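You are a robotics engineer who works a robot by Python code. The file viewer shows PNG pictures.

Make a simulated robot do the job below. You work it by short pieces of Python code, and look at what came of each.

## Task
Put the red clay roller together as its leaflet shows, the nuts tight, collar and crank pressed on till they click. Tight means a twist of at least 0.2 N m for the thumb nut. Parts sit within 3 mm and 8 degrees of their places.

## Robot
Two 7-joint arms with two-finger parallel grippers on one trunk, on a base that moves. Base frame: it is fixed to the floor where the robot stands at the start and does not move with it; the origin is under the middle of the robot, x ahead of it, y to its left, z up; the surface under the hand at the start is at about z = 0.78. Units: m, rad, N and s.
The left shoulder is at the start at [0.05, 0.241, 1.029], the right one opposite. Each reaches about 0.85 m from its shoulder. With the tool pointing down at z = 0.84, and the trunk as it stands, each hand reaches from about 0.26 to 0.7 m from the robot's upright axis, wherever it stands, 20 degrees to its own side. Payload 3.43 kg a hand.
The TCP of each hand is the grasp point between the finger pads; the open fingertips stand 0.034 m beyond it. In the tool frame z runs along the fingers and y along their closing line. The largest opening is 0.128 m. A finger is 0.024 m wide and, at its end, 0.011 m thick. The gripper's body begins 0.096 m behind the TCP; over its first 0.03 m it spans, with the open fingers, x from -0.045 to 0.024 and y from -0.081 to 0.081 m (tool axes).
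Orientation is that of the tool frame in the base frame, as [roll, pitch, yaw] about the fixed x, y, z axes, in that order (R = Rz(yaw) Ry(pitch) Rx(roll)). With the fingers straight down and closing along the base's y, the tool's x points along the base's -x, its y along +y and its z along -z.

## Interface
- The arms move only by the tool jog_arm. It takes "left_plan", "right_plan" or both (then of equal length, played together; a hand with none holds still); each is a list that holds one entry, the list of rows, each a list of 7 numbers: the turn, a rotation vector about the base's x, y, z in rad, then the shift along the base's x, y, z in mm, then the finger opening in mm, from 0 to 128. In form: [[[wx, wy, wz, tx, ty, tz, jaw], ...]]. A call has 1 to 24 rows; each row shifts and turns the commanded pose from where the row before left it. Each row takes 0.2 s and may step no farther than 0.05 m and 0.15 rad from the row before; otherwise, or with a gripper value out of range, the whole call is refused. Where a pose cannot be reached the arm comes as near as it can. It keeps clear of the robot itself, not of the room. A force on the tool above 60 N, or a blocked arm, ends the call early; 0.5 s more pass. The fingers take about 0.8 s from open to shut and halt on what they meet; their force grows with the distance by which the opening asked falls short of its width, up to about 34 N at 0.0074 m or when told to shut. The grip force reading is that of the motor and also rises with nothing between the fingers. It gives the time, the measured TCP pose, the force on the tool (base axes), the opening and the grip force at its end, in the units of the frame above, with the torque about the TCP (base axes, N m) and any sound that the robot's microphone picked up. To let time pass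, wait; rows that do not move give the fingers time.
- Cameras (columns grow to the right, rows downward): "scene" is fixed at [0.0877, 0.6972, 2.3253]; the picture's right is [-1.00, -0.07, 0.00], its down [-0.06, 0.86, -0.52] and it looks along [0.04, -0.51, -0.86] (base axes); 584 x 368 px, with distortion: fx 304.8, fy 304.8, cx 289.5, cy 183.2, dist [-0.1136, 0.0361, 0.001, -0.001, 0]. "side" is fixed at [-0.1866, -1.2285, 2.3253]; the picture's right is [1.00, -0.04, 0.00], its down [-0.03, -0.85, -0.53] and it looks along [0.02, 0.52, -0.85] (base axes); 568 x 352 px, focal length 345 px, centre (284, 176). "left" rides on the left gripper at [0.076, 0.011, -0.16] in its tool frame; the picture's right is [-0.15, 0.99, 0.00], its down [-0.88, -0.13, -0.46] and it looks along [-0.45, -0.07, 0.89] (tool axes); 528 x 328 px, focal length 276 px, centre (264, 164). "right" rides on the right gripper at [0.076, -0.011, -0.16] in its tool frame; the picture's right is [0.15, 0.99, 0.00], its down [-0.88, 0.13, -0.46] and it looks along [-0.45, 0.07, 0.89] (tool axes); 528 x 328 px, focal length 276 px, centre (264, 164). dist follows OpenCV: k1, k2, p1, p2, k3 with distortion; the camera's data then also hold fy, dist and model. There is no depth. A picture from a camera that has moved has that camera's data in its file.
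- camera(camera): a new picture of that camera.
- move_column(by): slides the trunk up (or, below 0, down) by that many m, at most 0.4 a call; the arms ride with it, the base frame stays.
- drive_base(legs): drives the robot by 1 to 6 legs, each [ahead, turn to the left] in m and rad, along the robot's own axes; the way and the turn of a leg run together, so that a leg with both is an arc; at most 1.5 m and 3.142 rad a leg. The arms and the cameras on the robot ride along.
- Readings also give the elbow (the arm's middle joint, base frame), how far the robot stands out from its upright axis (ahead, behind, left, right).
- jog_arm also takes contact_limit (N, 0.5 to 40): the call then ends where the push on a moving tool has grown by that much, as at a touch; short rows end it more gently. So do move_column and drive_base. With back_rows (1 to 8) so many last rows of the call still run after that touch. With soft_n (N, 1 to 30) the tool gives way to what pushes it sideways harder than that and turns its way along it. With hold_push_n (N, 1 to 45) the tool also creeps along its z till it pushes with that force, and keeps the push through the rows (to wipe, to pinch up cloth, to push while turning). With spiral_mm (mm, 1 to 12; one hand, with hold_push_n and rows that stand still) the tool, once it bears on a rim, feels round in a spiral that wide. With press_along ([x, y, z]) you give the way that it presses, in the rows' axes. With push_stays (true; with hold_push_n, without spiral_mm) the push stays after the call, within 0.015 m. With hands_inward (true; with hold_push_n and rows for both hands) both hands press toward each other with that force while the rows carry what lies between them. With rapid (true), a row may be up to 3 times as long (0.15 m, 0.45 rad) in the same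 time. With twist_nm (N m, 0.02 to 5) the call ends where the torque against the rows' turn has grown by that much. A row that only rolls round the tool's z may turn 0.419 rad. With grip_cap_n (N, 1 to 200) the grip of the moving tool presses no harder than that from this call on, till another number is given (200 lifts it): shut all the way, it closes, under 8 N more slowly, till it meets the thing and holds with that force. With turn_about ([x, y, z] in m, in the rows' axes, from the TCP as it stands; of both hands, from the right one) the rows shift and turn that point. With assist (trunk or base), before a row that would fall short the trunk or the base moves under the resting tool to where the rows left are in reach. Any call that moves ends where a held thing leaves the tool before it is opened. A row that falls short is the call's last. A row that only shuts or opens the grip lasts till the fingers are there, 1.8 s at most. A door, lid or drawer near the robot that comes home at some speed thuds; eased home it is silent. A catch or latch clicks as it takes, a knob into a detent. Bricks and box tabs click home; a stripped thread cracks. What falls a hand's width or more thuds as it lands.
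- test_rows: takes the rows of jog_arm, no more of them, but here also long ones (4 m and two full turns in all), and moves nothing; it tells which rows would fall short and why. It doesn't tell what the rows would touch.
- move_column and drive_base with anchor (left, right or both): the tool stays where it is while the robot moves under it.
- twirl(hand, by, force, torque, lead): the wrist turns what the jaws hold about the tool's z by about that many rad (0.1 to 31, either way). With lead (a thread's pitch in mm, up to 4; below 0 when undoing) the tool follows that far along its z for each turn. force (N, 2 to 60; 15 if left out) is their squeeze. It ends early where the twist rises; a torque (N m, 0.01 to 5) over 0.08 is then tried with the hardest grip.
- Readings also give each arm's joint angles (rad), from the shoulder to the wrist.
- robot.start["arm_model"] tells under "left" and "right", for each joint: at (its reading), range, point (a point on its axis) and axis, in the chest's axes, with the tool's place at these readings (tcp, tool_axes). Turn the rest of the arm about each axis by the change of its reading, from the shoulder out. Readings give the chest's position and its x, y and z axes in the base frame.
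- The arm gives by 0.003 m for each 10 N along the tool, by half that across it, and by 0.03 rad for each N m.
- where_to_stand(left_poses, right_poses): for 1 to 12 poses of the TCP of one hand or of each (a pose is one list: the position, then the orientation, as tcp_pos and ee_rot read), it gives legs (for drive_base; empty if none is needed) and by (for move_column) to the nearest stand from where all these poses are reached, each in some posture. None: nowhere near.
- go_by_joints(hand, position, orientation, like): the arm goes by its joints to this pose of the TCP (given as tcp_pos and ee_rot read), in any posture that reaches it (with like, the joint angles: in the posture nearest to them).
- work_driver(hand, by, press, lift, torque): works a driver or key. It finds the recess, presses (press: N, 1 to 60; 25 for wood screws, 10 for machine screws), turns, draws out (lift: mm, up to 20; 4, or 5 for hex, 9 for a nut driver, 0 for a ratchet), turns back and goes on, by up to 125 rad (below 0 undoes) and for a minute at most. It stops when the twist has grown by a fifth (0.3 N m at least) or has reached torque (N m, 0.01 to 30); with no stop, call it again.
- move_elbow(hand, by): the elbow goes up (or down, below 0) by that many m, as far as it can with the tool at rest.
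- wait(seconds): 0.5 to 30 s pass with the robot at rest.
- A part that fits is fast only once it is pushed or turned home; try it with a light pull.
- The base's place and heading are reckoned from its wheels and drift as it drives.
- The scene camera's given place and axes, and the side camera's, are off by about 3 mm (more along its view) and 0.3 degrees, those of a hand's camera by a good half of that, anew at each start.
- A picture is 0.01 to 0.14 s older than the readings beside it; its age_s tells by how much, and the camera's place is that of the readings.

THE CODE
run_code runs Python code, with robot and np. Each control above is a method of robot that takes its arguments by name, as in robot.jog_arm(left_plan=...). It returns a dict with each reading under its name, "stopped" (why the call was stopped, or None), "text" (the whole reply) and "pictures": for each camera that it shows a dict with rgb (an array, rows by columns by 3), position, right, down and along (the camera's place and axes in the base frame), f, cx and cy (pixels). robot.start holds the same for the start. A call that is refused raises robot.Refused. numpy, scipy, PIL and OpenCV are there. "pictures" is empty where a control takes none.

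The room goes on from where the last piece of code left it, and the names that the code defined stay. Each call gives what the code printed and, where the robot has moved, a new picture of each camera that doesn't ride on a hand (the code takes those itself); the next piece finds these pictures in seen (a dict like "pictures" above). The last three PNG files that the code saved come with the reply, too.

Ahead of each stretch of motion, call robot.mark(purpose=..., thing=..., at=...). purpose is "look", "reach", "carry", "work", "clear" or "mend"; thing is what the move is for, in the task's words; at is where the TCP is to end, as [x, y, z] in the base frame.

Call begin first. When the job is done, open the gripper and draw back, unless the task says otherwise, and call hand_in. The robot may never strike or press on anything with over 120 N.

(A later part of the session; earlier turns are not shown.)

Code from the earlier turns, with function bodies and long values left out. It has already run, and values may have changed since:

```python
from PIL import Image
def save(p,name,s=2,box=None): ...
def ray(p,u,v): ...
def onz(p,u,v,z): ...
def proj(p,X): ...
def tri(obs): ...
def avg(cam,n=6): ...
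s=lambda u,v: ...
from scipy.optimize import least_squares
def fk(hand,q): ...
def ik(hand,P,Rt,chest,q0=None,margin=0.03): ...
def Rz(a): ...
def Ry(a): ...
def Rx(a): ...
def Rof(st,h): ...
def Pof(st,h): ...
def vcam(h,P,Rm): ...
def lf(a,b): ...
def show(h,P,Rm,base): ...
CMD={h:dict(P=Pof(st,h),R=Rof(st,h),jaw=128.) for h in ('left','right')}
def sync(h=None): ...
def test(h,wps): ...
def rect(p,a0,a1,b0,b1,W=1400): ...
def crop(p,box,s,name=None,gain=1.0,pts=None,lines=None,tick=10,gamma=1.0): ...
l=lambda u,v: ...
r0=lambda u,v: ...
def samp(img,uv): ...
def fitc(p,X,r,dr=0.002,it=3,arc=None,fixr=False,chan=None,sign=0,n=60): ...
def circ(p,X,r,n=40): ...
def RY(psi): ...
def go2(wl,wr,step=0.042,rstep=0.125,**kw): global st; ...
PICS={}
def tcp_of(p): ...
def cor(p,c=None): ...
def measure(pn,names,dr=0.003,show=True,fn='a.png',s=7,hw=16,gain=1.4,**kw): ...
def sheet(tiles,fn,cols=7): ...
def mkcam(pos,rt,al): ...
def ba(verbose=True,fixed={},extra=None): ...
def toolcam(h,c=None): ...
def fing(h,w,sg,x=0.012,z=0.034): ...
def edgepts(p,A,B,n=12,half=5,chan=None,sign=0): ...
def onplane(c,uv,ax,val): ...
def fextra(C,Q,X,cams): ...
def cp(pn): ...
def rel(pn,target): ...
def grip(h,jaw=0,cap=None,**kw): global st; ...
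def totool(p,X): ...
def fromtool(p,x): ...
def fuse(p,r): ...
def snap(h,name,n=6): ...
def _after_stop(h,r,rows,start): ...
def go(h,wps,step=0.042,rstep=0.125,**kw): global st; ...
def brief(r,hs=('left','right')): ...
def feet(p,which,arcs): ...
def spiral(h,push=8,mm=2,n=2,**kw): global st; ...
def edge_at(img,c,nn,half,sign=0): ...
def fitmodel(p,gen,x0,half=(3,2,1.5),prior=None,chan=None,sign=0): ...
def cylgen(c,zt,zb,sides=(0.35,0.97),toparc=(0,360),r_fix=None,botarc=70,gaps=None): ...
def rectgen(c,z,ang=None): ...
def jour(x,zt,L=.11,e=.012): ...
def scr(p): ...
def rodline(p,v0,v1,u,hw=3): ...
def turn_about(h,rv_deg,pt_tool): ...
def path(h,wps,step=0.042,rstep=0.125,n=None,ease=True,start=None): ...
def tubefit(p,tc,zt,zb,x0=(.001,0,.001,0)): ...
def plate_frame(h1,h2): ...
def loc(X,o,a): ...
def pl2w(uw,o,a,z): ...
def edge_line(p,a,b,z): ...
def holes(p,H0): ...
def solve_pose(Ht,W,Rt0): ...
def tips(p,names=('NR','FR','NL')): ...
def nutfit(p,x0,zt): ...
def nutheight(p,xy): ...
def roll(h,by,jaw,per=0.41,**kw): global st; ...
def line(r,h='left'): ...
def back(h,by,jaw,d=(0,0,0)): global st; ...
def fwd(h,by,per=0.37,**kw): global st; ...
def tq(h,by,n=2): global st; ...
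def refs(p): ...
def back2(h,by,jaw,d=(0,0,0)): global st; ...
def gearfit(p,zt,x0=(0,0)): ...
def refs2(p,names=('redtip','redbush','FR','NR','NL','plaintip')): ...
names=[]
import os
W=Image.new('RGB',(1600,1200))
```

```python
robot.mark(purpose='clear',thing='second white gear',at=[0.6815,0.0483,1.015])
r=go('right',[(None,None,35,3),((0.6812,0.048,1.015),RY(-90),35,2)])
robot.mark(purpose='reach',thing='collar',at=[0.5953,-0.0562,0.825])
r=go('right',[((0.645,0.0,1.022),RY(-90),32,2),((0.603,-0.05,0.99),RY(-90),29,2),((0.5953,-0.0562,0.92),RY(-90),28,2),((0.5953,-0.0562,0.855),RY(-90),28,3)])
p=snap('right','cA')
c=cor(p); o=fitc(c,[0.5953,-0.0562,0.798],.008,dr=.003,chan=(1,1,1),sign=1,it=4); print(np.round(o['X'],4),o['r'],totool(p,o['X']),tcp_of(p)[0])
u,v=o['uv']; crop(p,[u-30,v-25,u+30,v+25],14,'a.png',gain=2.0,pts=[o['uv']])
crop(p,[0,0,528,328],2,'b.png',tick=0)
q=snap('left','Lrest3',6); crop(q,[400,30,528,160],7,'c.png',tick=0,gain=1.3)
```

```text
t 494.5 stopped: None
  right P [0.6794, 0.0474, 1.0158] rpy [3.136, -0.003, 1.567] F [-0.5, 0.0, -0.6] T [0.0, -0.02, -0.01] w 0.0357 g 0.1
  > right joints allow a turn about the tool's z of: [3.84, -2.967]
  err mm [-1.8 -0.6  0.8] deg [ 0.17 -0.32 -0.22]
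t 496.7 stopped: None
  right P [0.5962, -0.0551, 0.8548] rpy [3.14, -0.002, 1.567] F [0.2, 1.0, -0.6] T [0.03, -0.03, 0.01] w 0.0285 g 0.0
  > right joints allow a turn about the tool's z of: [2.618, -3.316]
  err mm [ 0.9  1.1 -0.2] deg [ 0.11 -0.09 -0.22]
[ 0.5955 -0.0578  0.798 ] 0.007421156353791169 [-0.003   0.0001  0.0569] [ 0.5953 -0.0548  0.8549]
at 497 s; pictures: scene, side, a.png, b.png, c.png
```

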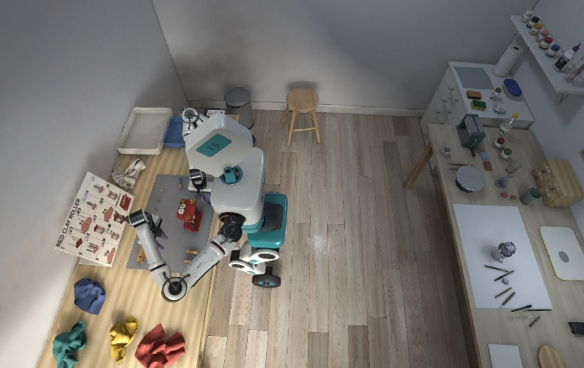

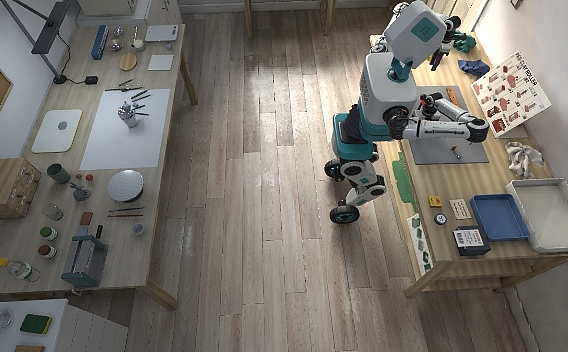

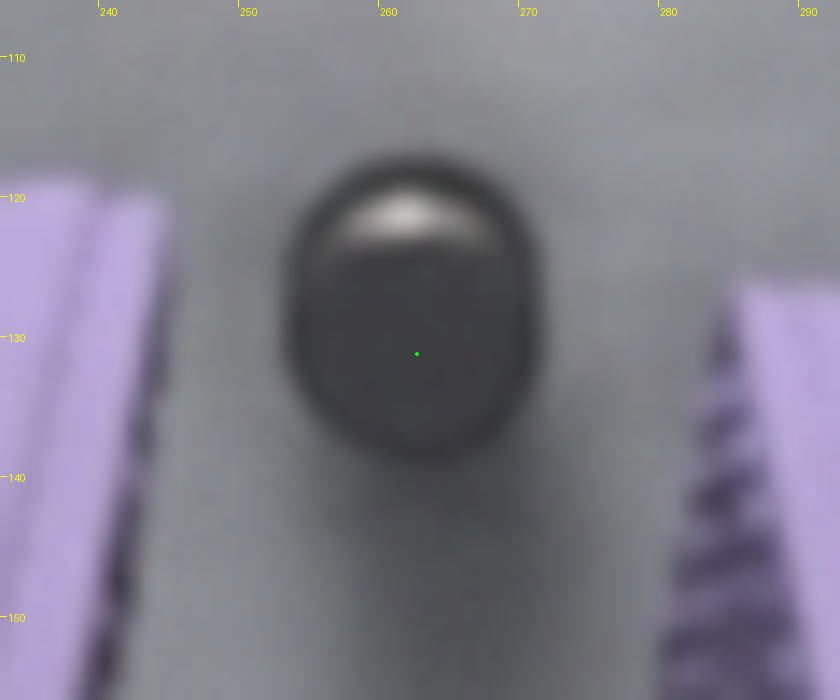

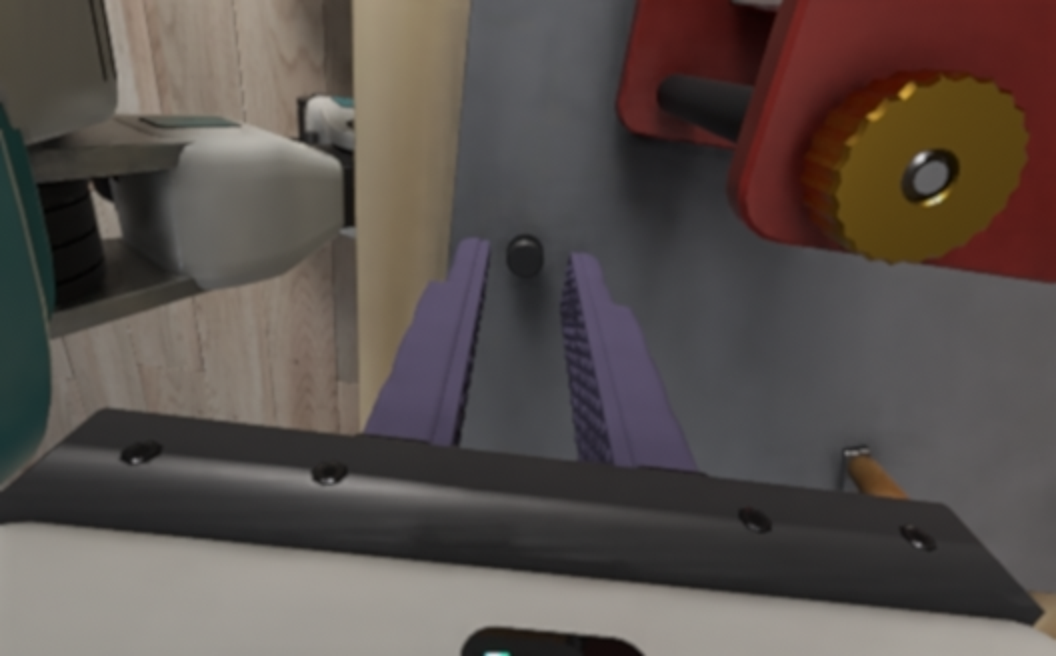

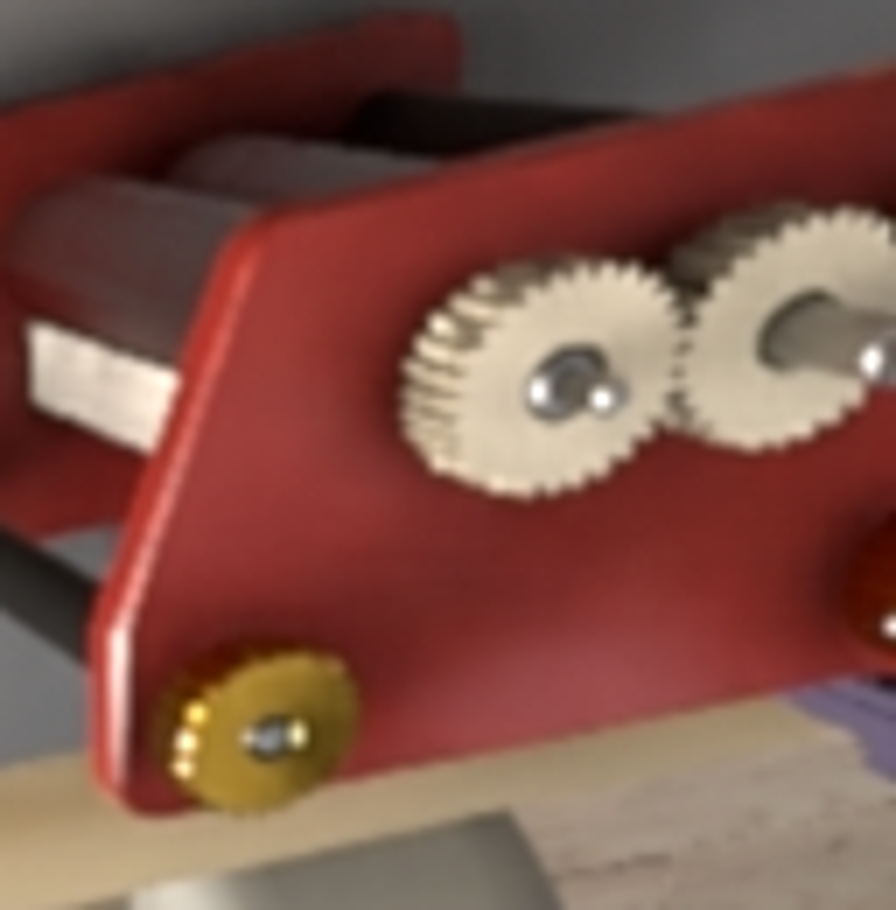

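```python
def cylfit(c,x0,y0,r0,zb,zt,sign=1,chan=(1,1,1),free=('x','y','r','zt'),arcs=None,dr=1.8,it=4):
    """silhouette of an upright cylinder; sign=+1: darker inside"""
    img=(c['rgb'].astype(float)@np.array(chan,float))[...,None]
    par=dict(x=x0,y=y0,r=r0,zt=zt,zb=zb)
    def outline(par):
        d=np.array([par['x'],par['y']])-np.array(c['position'])[:2]; a0=np.arctan2(d[1],d[0])
        out=[];nn=[]
        for z,aa in ((par['zt'],a0+np.linspace(-np.pi/2,np.pi/2,25)),(par['zb'],a0+np.pi+np.linspace(-np.pi/2,np.pi/2,25))):
            e=np.c_[np.cos(aa),np.sin(aa),0*aa]; P=np.array([par['x'],par['y'],z])+par['r']*e
            uv=proj(c,P); n=proj(c,P+1e-4*e)-uv; out.append(uv); nn.append(n/np.linalg.norm(n,axis=1)[:,None])
        return np.vstack(out),np.vstack(nn)
    mask=np.ones(50,bool) if arcs is None else arcs
    for k in range(it):
        uv,n=outline(par); s=np.linspace(-dr,dr,37); E=[];w=[]
        for q,m in zip(uv,n):
            g=np.gradient(samp(img,q+s[:,None]*m)[:,0]); g=sign*g if sign else abs(g); i=int(np.argmax(g)); E.append(q+s[i]*m); w.append(g[i] if 0<i<36 else 0)
        E=np.array(E);w=np.sqrt(np.maximum(w,0)/max(w))*mask
        def f(v):
            pp=dict(par); pp.update(zip(free,v/1000)); u2,_=outline(pp); return w*((u2-E)*n).sum(1)
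        o=least_squares(f,np.array([par[k_] for k_ in free])*1000,loss='cauchy',f_scale=0.3); par.update(zip(free,o.x/1000))
    return {k:round(float(v),5) for k,v in par.items()},outline(par)[0]
p=PICS['cA']; c=cor(p)
par,ol=cylfit(c,0.5955,-0.0565,0.0078,0.7885,0.7995); print(par,totool(p,np.array([par['x'],par['y'],par['zt']])))
crop(p,[232,105,292,155],14,'a.png',gain=2.0,pts=ol)
for nm in ('n3e','n3g','n2j','n1c'):
    print(nm,cylfit(cor(PICS[nm]),0.5955,-0.0565,0.0078,0.7885,0.7995)[0])
```

```text
{'x': 0.59509, 'y': -0.05645, 'r': 0.00786, 'zt': 0.79922, 'zb': 0.7885} [-0.0017 -0.0003  0.0557]
n3e {'x': 0.59563, 'y': -0.05725, 'r': 0.00791, 'zt': 0.79797, 'zb': 0.7885}
n3g {'x': 0.59485, 'y': -0.0563, 'r': 0.00791, 'zt': 0.79791, 'zb': 0.7885}
n2j {'x': 0.5943, 'y': -0.05594, 'r': 0.00818, 'zt': 0.79505, 'zb': 0.7885}
n1c {'x': 0.59432, 'y': -0.05604, 'r': 0.00786, 'zt': 0.79767, 'zb': 0.7885}
at 497 s; pictures: a.png
```

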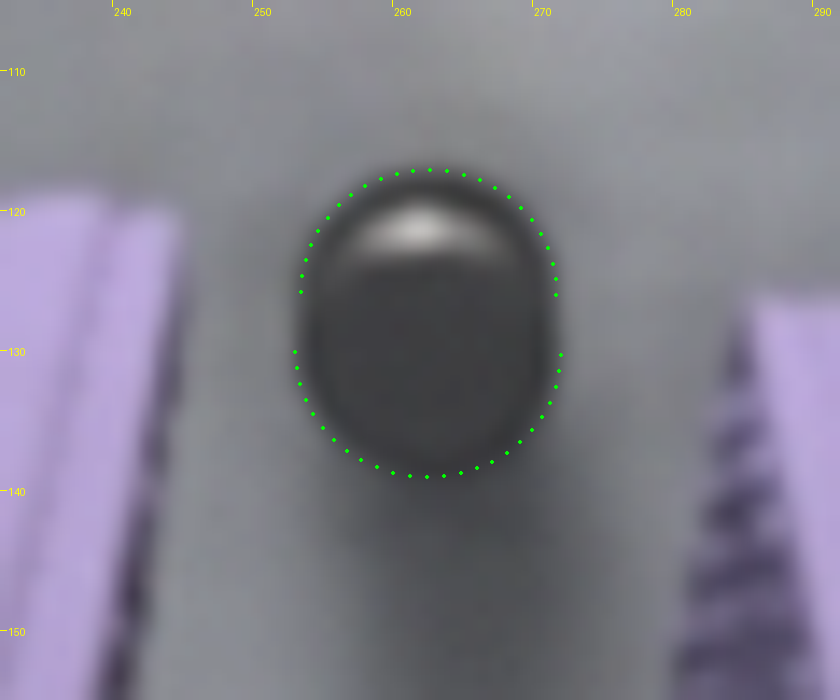

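```python
r=go('right',[((0.5951,-0.0574,0.8258),RY(-90),28,3)])
r=grip('right',0)
p=snap('right','cB'); c=cor(p); print(tcp_of(p)[0])
m=np.ones(50,bool); m[[0,1,2,3,21,22,23,24,25,26,27,28,46,47,48,49]]=False
par,ol=cylfit(c,0.5951,-0.0565,0.0079,0.7885,0.7992,free=('x','y'),arcs=m); print(par)
colb=totool(p,np.array([par['x'],par['y'],0.7885])); print(colb)
crop(p,[232,115,292,165],14,'a.png',gain=2.0,pts=ol)
```

```text
t 497.8 stopped: None
  right P [0.5949, -0.0574, 0.8267] rpy [3.138, -0.002, 1.567] F [-0.3, -0.4, 0.3] T [-0.02, 0.0, 0.0] w 0.0285 g 0.0
  > right joints allow a turn about the tool's z of: [2.618, -3.316]
  err mm [-0.2  0.   0.9] deg [ 0.11 -0.21 -0.22]
t 498.5 stopped: None
  right P [0.5949, -0.0574, 0.8267] rpy [3.138, -0.002, 1.567] F [0.4, -0.22, 0.09] T [0.02, -0.01, -0.01] w 0.015 g 33.7
  > right joints allow a turn about the tool's z of: [2.618, -3.316]
[ 0.594  -0.0569  0.8267]
{'x': 0.59411, 'y': -0.05782, 'r': 0.0079, 'zt': 0.7992, 'zb': 0.7885}
[-0.001  -0.0001  0.0382]
at 499 s; pictures: scene, side, a.png
```

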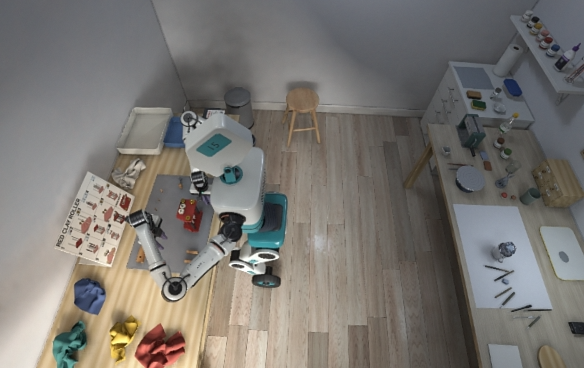

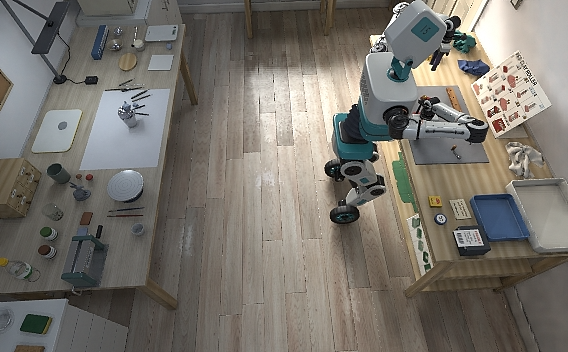

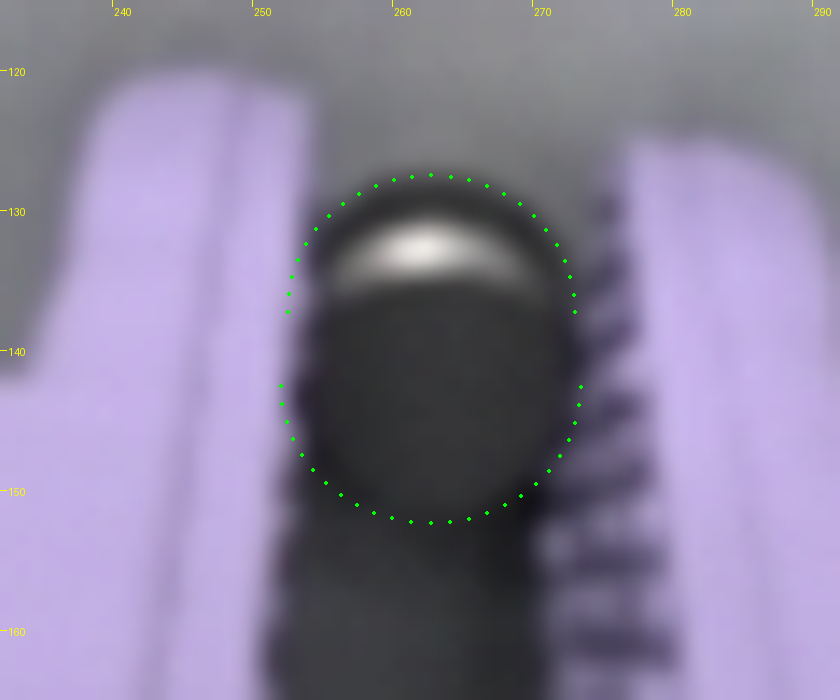

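```python
robot.mark(purpose='carry',thing='collar',at=[0.6812,0.0758,0.986])
r=go('right',[((0.595,-0.057,0.92),RY(-90),0,3),((0.60,-0.04,1.0),RY(-90),0,2),((0.635,0.04,1.025),RY(-90),0,3),((0.676,0.0745,1.018),RY(-90),0,2),((0.6812,0.0758,1.008),RY(-90),0,1),((0.6812,0.0758,0.998),RY(-90),0,2)])
p=snap('right','cC'); c=cor(p); print(tcp_of(p))
def heldfit(p,b,r0,H,arcs):
    c=cor(p); B=fromtool(p,b); par,ol=cylfit(c,B[0],B[1],r0,B[2],B[2]+H,free=('x','y'),arcs=arcs)
    return np.array([par['x'],par['y'],B[2]]),ol
B,ol=heldfit(p,colb,0.0079,0.0107,m); print('bottom',B,totool(p,B),np.round((B-[0.6812,0.0748,0.9548])*1000,2))
print(refs2(p,('NL','NR','redtip')))
og=fitc(c,[0.6812,0.0748,0.9452],.0139,dr=.0015,chan=(0,1,1),sign=-1,arc=(30,150),fixr=False); print('gear',og['X'],og['r'])
u,v=proj(c,B)[0]; crop(p,[u-70,v-95,u+50,v+45],7,'a.png',gain=1.4,pts=np.vstack([ol,proj(c,np.array([[0.6812,0.0748,0.9548],[0.6809,0.0466,0.9713],[0.6391,0.1078,0.9436]]))]))
q=snap('left','Lrest4',6); crop(q,[440,40,528,130],10,'c.png',tick=10,gain=1.4)
```

```text
t 501.5 stopped: None
  right P [0.6816, 0.0772, 0.9984] rpy [3.138, -0.002, 1.567] F [0.4, -0.7, 0.1] T [0.04, 0.01, -0.04] w 0.015 g 33.8
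  > right joints allow a turn about the tool's z of: [3.491, -2.967]
  err mm [0.4 1.4 0.4] deg [ 0.11 -0.21 -0.22]
(array([0.6806, 0.0775, 0.9988]), array([[ 0.0038,  1.    ,  0.0041],
       [ 1.    , -0.0038,  0.0009],
       [ 0.0009,  0.0041, -1.    ]]))
bottom [0.6814 0.0769 0.9606] [-0.0006  0.0006  0.0382] [0.17 2.12 5.83]
{'NL': ([-0.24, 0.53], 2.0), 'NR': ([-0.65, -0.15], 2.0), 'redtip': ([0.39, 0.36], 1.8)}
Traceback (most recent call last):
  File "code164", line 9, in <module>
    og=fitc(c,[0.6812,0.0748,0.9452],.0139,dr=.0015,chan=(0,1,1),sign=-1,arc=(30,150),fixr=False); print('gear',og['X'],og['r'])
                                                                                                                ~~^^^^^
TypeError: 'NoneType' object is not subscriptable
at 501 s; pictures: scene, side
```

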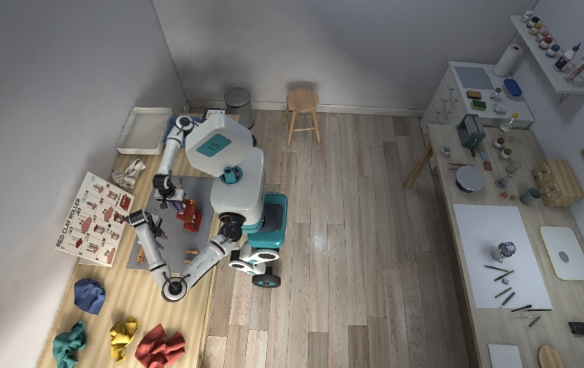

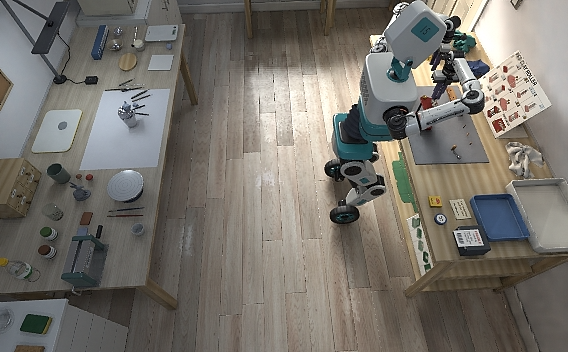

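```python
u,v=proj(c,B)[0]
th=np.linspace(0,2*np.pi,60)
gc=lambda X,r:np.array(X)+r*np.c_[np.cos(th),np.sin(th),0*th]
crop(p,[u-70,v-95,u+50,v+45],7,'a.png',gain=1.4,pts=np.vstack([ol,proj(c,np.array([[0.6812,0.0748,0.9548],[0.6809,0.0466,0.9713],[0.6391,0.1078,0.9436]])),proj(c,gc([0.6812,0.0748,0.9452],.0142))]))
q=snap('left','Lrest4',6); crop(q,[440,40,528,130],10,'c.png',tick=10,gain=1.4)
crop(p,[u-22,v-22,u+22,v+26],20,'b.png',gain=1.6,pts=ol)
```

```text
at 501 s; pictures: a.png, c.png, b.png
```

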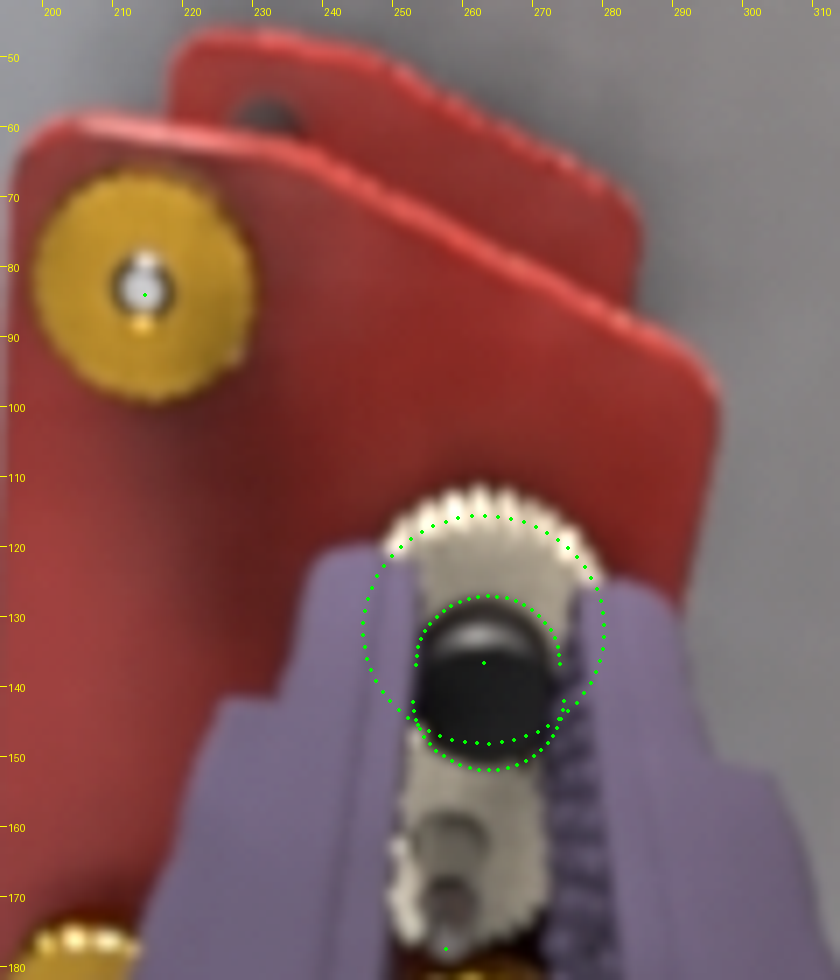

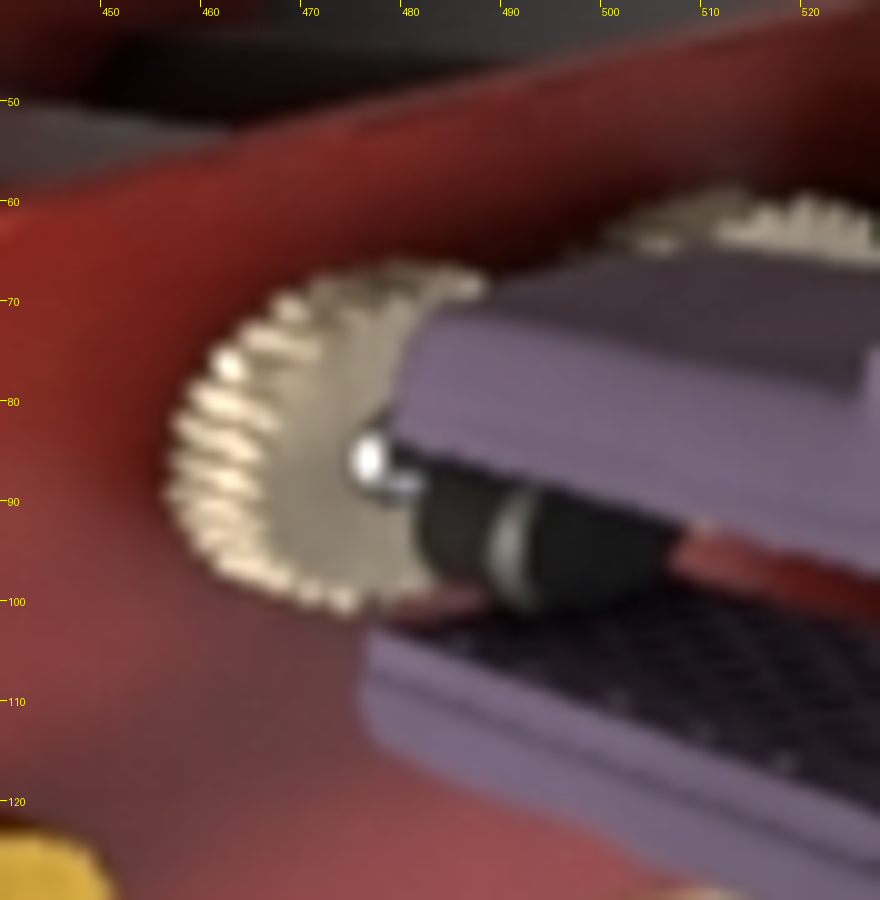

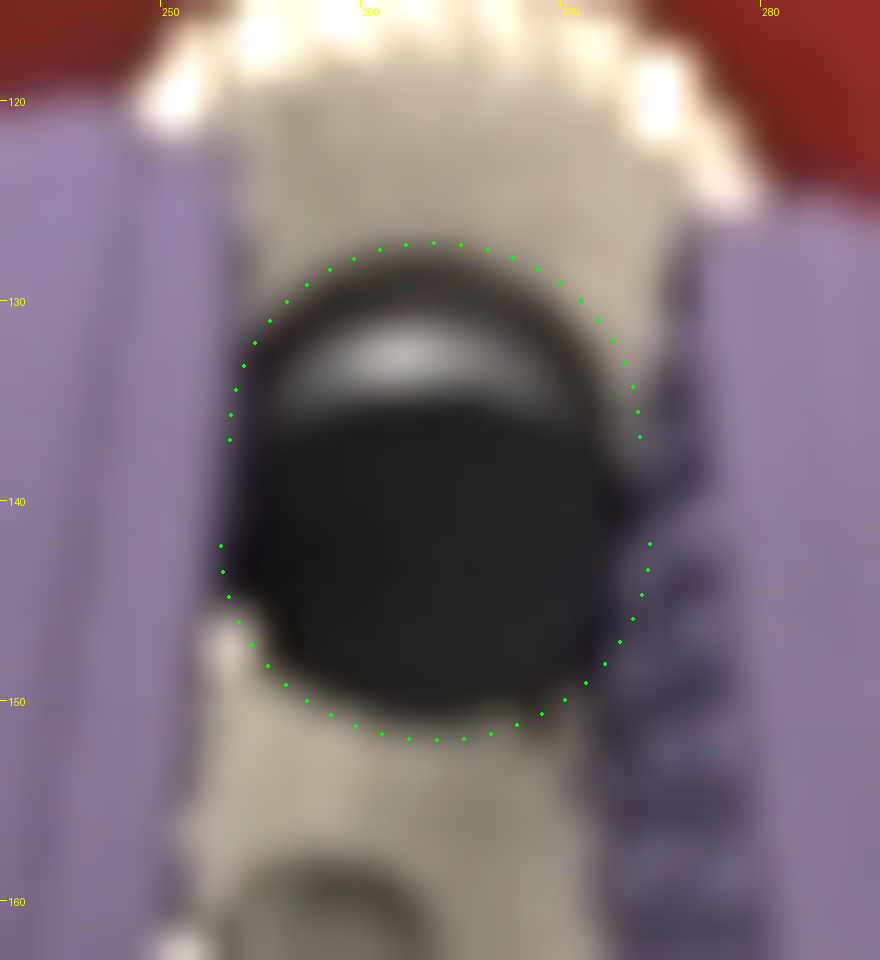

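```python
r=go('right',[((0.6814,0.0741,0.996),RY(-90),0,2),((0.6814,0.0741,0.982),RY(-90),0,8)],contact_limit=2.5)
p=snap('right','cD'); c=cor(p); print(tcp_of(p)[0])
B=fromtool(p,[-0.0007,-0.0001,0.0382]); print('bottom',B,np.round((B-[0.6812,0.0748,0.9548])*1000,2))
print(refs2(p,('NL','NR','redtip')))
u,v=proj(c,B)[0]; crop(p,[u-40,v-35,u+40,v+45],11,'a.png',gain=1.4)
q=snap('left','Lrest5',6); crop(q,[440,40,528,130],10,'c.png',tick=10,gain=1.4)
```

```text
t 504.2 stopped: stopped in row 10 (right hand): the force on the tool changed by as much as was asked; the commanded pose now lies on the row's line, as far along as the tool got
  right P [0.6802, 0.075, 0.9833] rpy [3.138, -0.002, 1.567] F [0.5, 0.0, -2.1] T [-0.02, -0.01, -0.02] w 0.015 g 34.1
  > right joints allow a turn about the tool's z of: [3.491, -2.967]
  > heard: snap
  err mm [-1.2  0.9  0. ] deg [ 0.11 -0.21 -0.22]
[0.6801 0.0749 0.9833]
bottom [0.6801 0.0742 0.9451] [-1.12 -0.59 -9.72]
{'NL': ([-0.33, 0.57], 2.0), 'NR': ([-0.65, 0.63], 1.9), 'redtip': ([-0.23, 1.9], 2.5)}
at 504 s; pictures: scene, side, a.png, c.png
```

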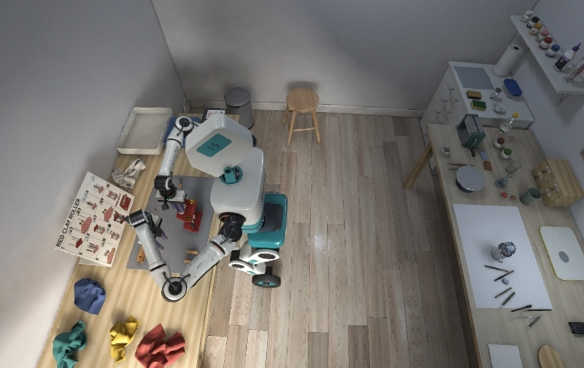

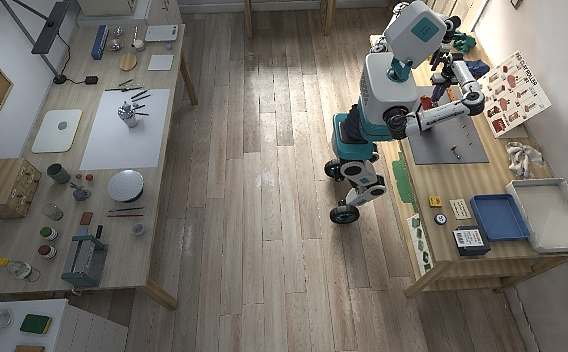

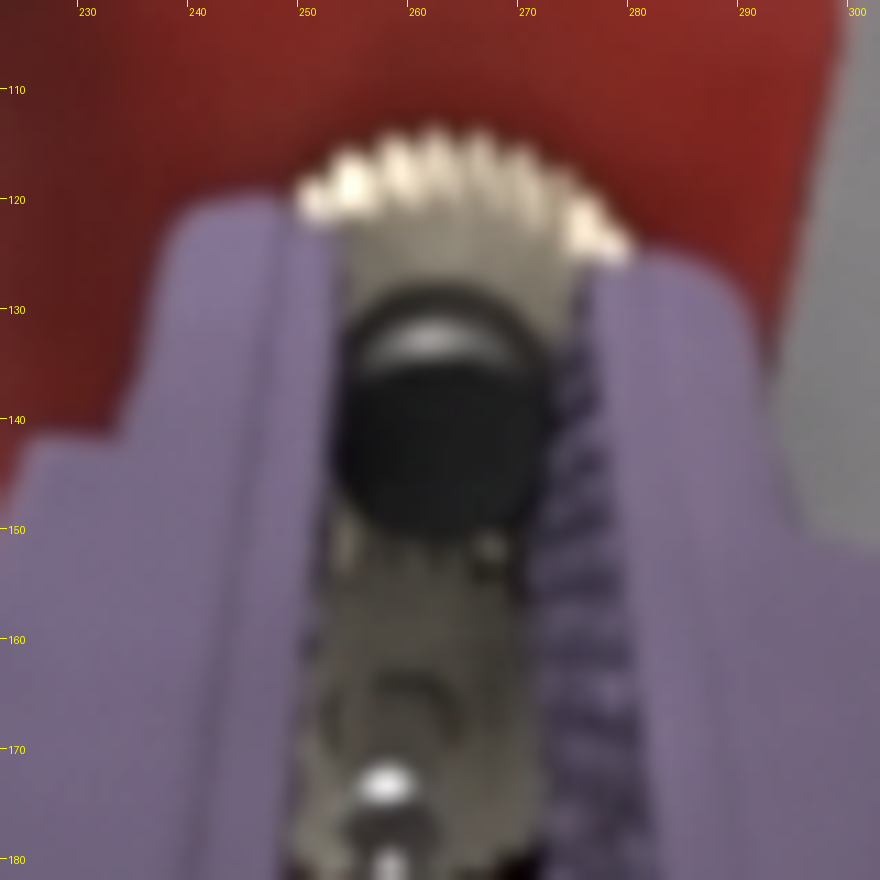

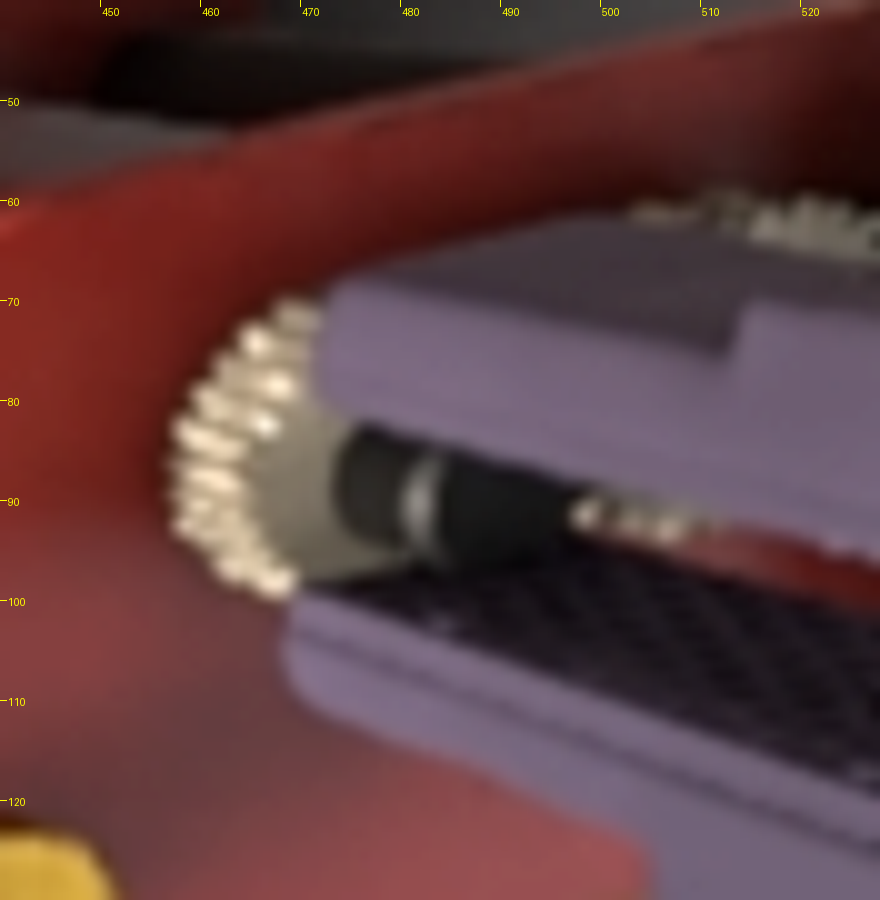

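```python
robot.mark(purpose='work',thing='collar',at=[0.6812,0.075,0.983])
P0=CMD['right']['P'].copy(); print(P0)
r=go('right',[(P0+[0,0,-0.003],None,0,2),(None,None,0,2)])
r=go('right',[(P0+[0,0,0.001],None,0,3),(None,None,0,2)])
q=snap('left','Lrest6',6); 
W=Image.new('RGB',(1760,900)); W.paste(crop(PICS['Lrest5'],[440,40,528,130],10,tick=10,gain=1.4),(0,0)); W.paste(crop(q,[440,40,528,130],10,tick=10,gain=1.4),(880,0)); W.save('c.png')
```

```text
[0.6814 0.0741 0.9833]
t 505.0 stopped: None
  right P [0.6805, 0.0751, 0.9832] rpy [3.138, -0.002, 1.567] F [-0.48, -0.38, 4.33] T [-0.06, 0.05, 0.02] w 0.015 g 34.2
  > right joints allow a turn about the tool's z of: [3.491, -2.967]
  err mm [-0.9  1.   2.9] deg [ 0.11 -0.21 -0.22]
t 506.1 stopped: None
  right P [0.6804, 0.0738, 0.9856] rpy [3.138, -0.002, 1.567] F [0.14, 0.23, -2.56] T [0.01, 0.0, -0.04] w 0.015 g 34.2
  > right joints allow a turn about the tool's z of: [3.491, -2.967]
  err mm [-1.  -0.3  1.3] deg [ 0.11 -0.21 -0.22]
at 506 s; pictures: scene, side, c.png
```

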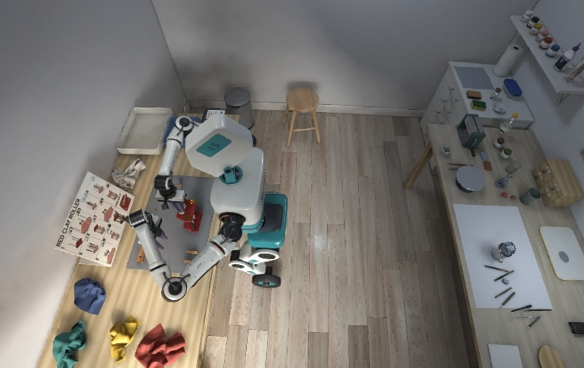

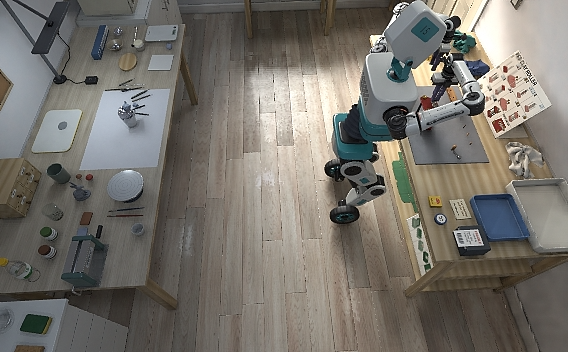

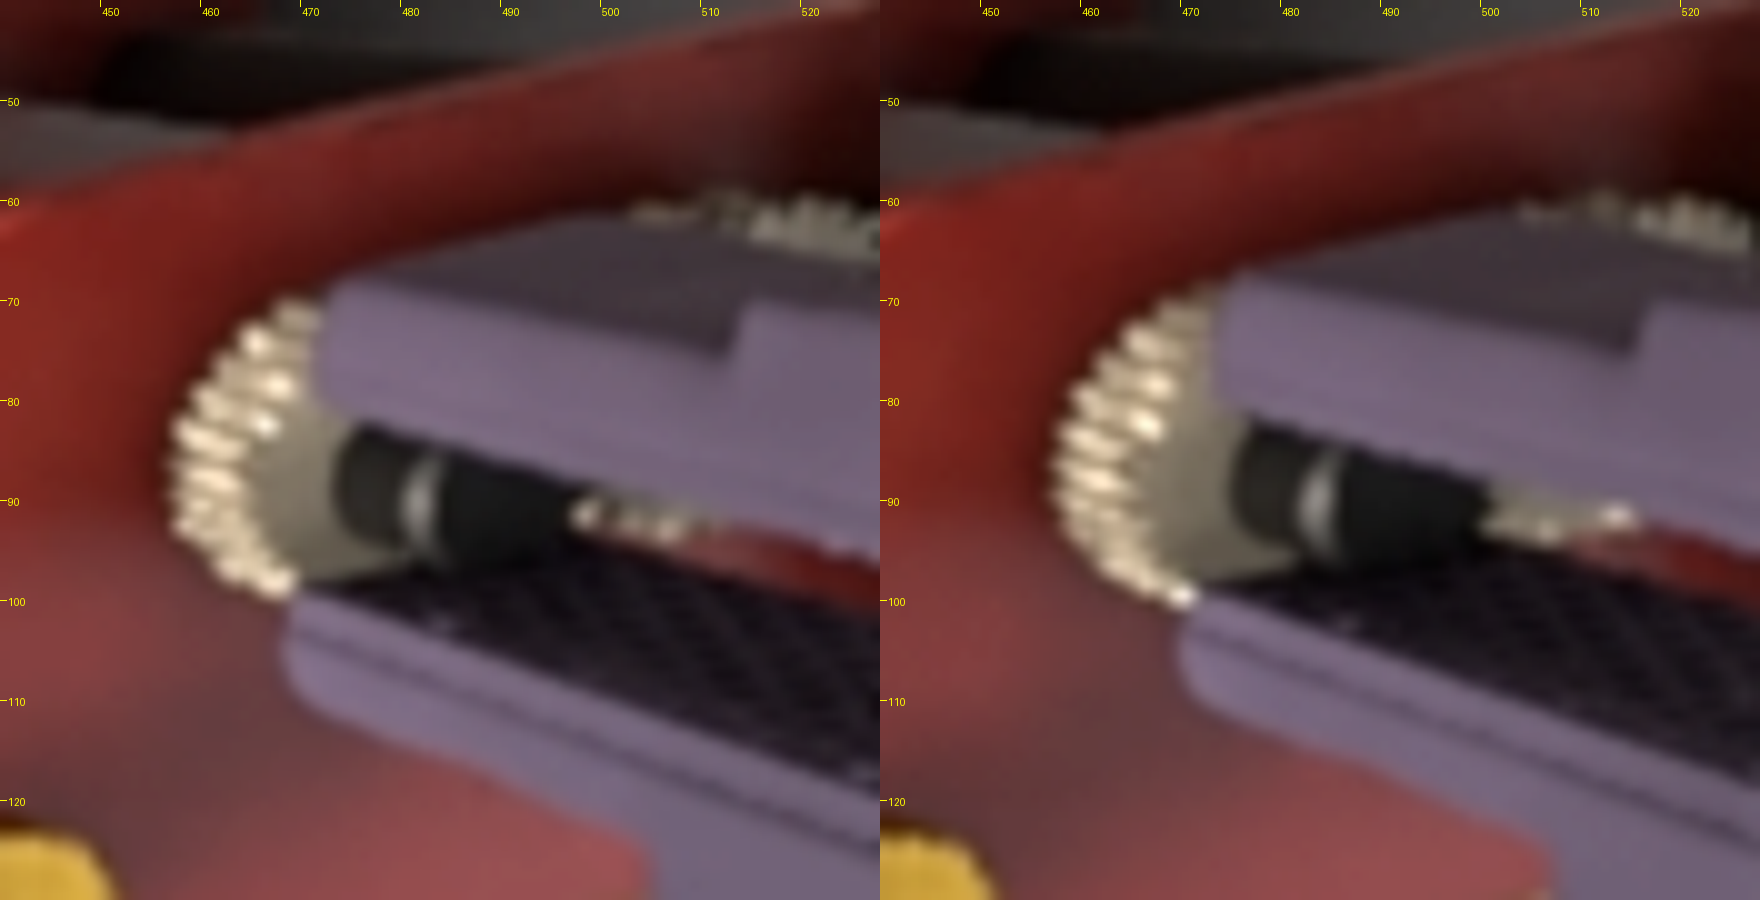

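```python
r=go('right',[(P0+[0,0,-0.0028],None,0,2),(None,None,0,2)])
q=snap('left','Lrest7',6)
# crank, from the stored pictures
for nm in ('rwait','n2c','n3c'):
    c=cor(PICS[nm]); print(nm,np.round(proj(c,np.array([[0.8018,-0.1992,0.80],[0.783,-0.145,0.83]])),1))
W=Image.new('RGB',(1760,900)); W.paste(crop(PICS['Lrest5'],[440,40,528,130],10,tick=10,gain=1.4),(0,0)); W.paste(crop(q,[440,40,528,130],10,tick=10,gain=1.4),(880,0)); W.save('c.png')
W=Image.new('RGB',(1800,900))
W.paste(crop(PICS['rwait'],[215,5,275,95],10,gain=1.3),(0,0)); W.paste(crop(PICS['n2c'],[405,85,465,175],10,gain=1.6),(600,0)); W.paste(crop(PICS['n3c'],[372,105,432,195],10,gain=1.6),(1200,0)); W.save('a.png')
```

```text
t 507.0 stopped: None
  right P [0.6802, 0.074, 0.9836] rpy [3.138, -0.004, 1.567] F [-0.14, -0.05, 3.8] T [-0.03, 0.04, -0.03] w 0.015 g 34.1
  > right joints allow a turn about the tool's z of: [3.491, -2.967]
  err mm [-1.2 -0.1  3.1] deg [ 0.23 -0.21 -0.22]
rwait [[251.9  76.9]
 [238.3  22.3]]
n2c [[452.9 140.7]
 [436.4 126.6]]
n3c [[421.6 160.3]
 [401.4 148.8]]
at 507 s; pictures: scene, side, c.png, a.png
```

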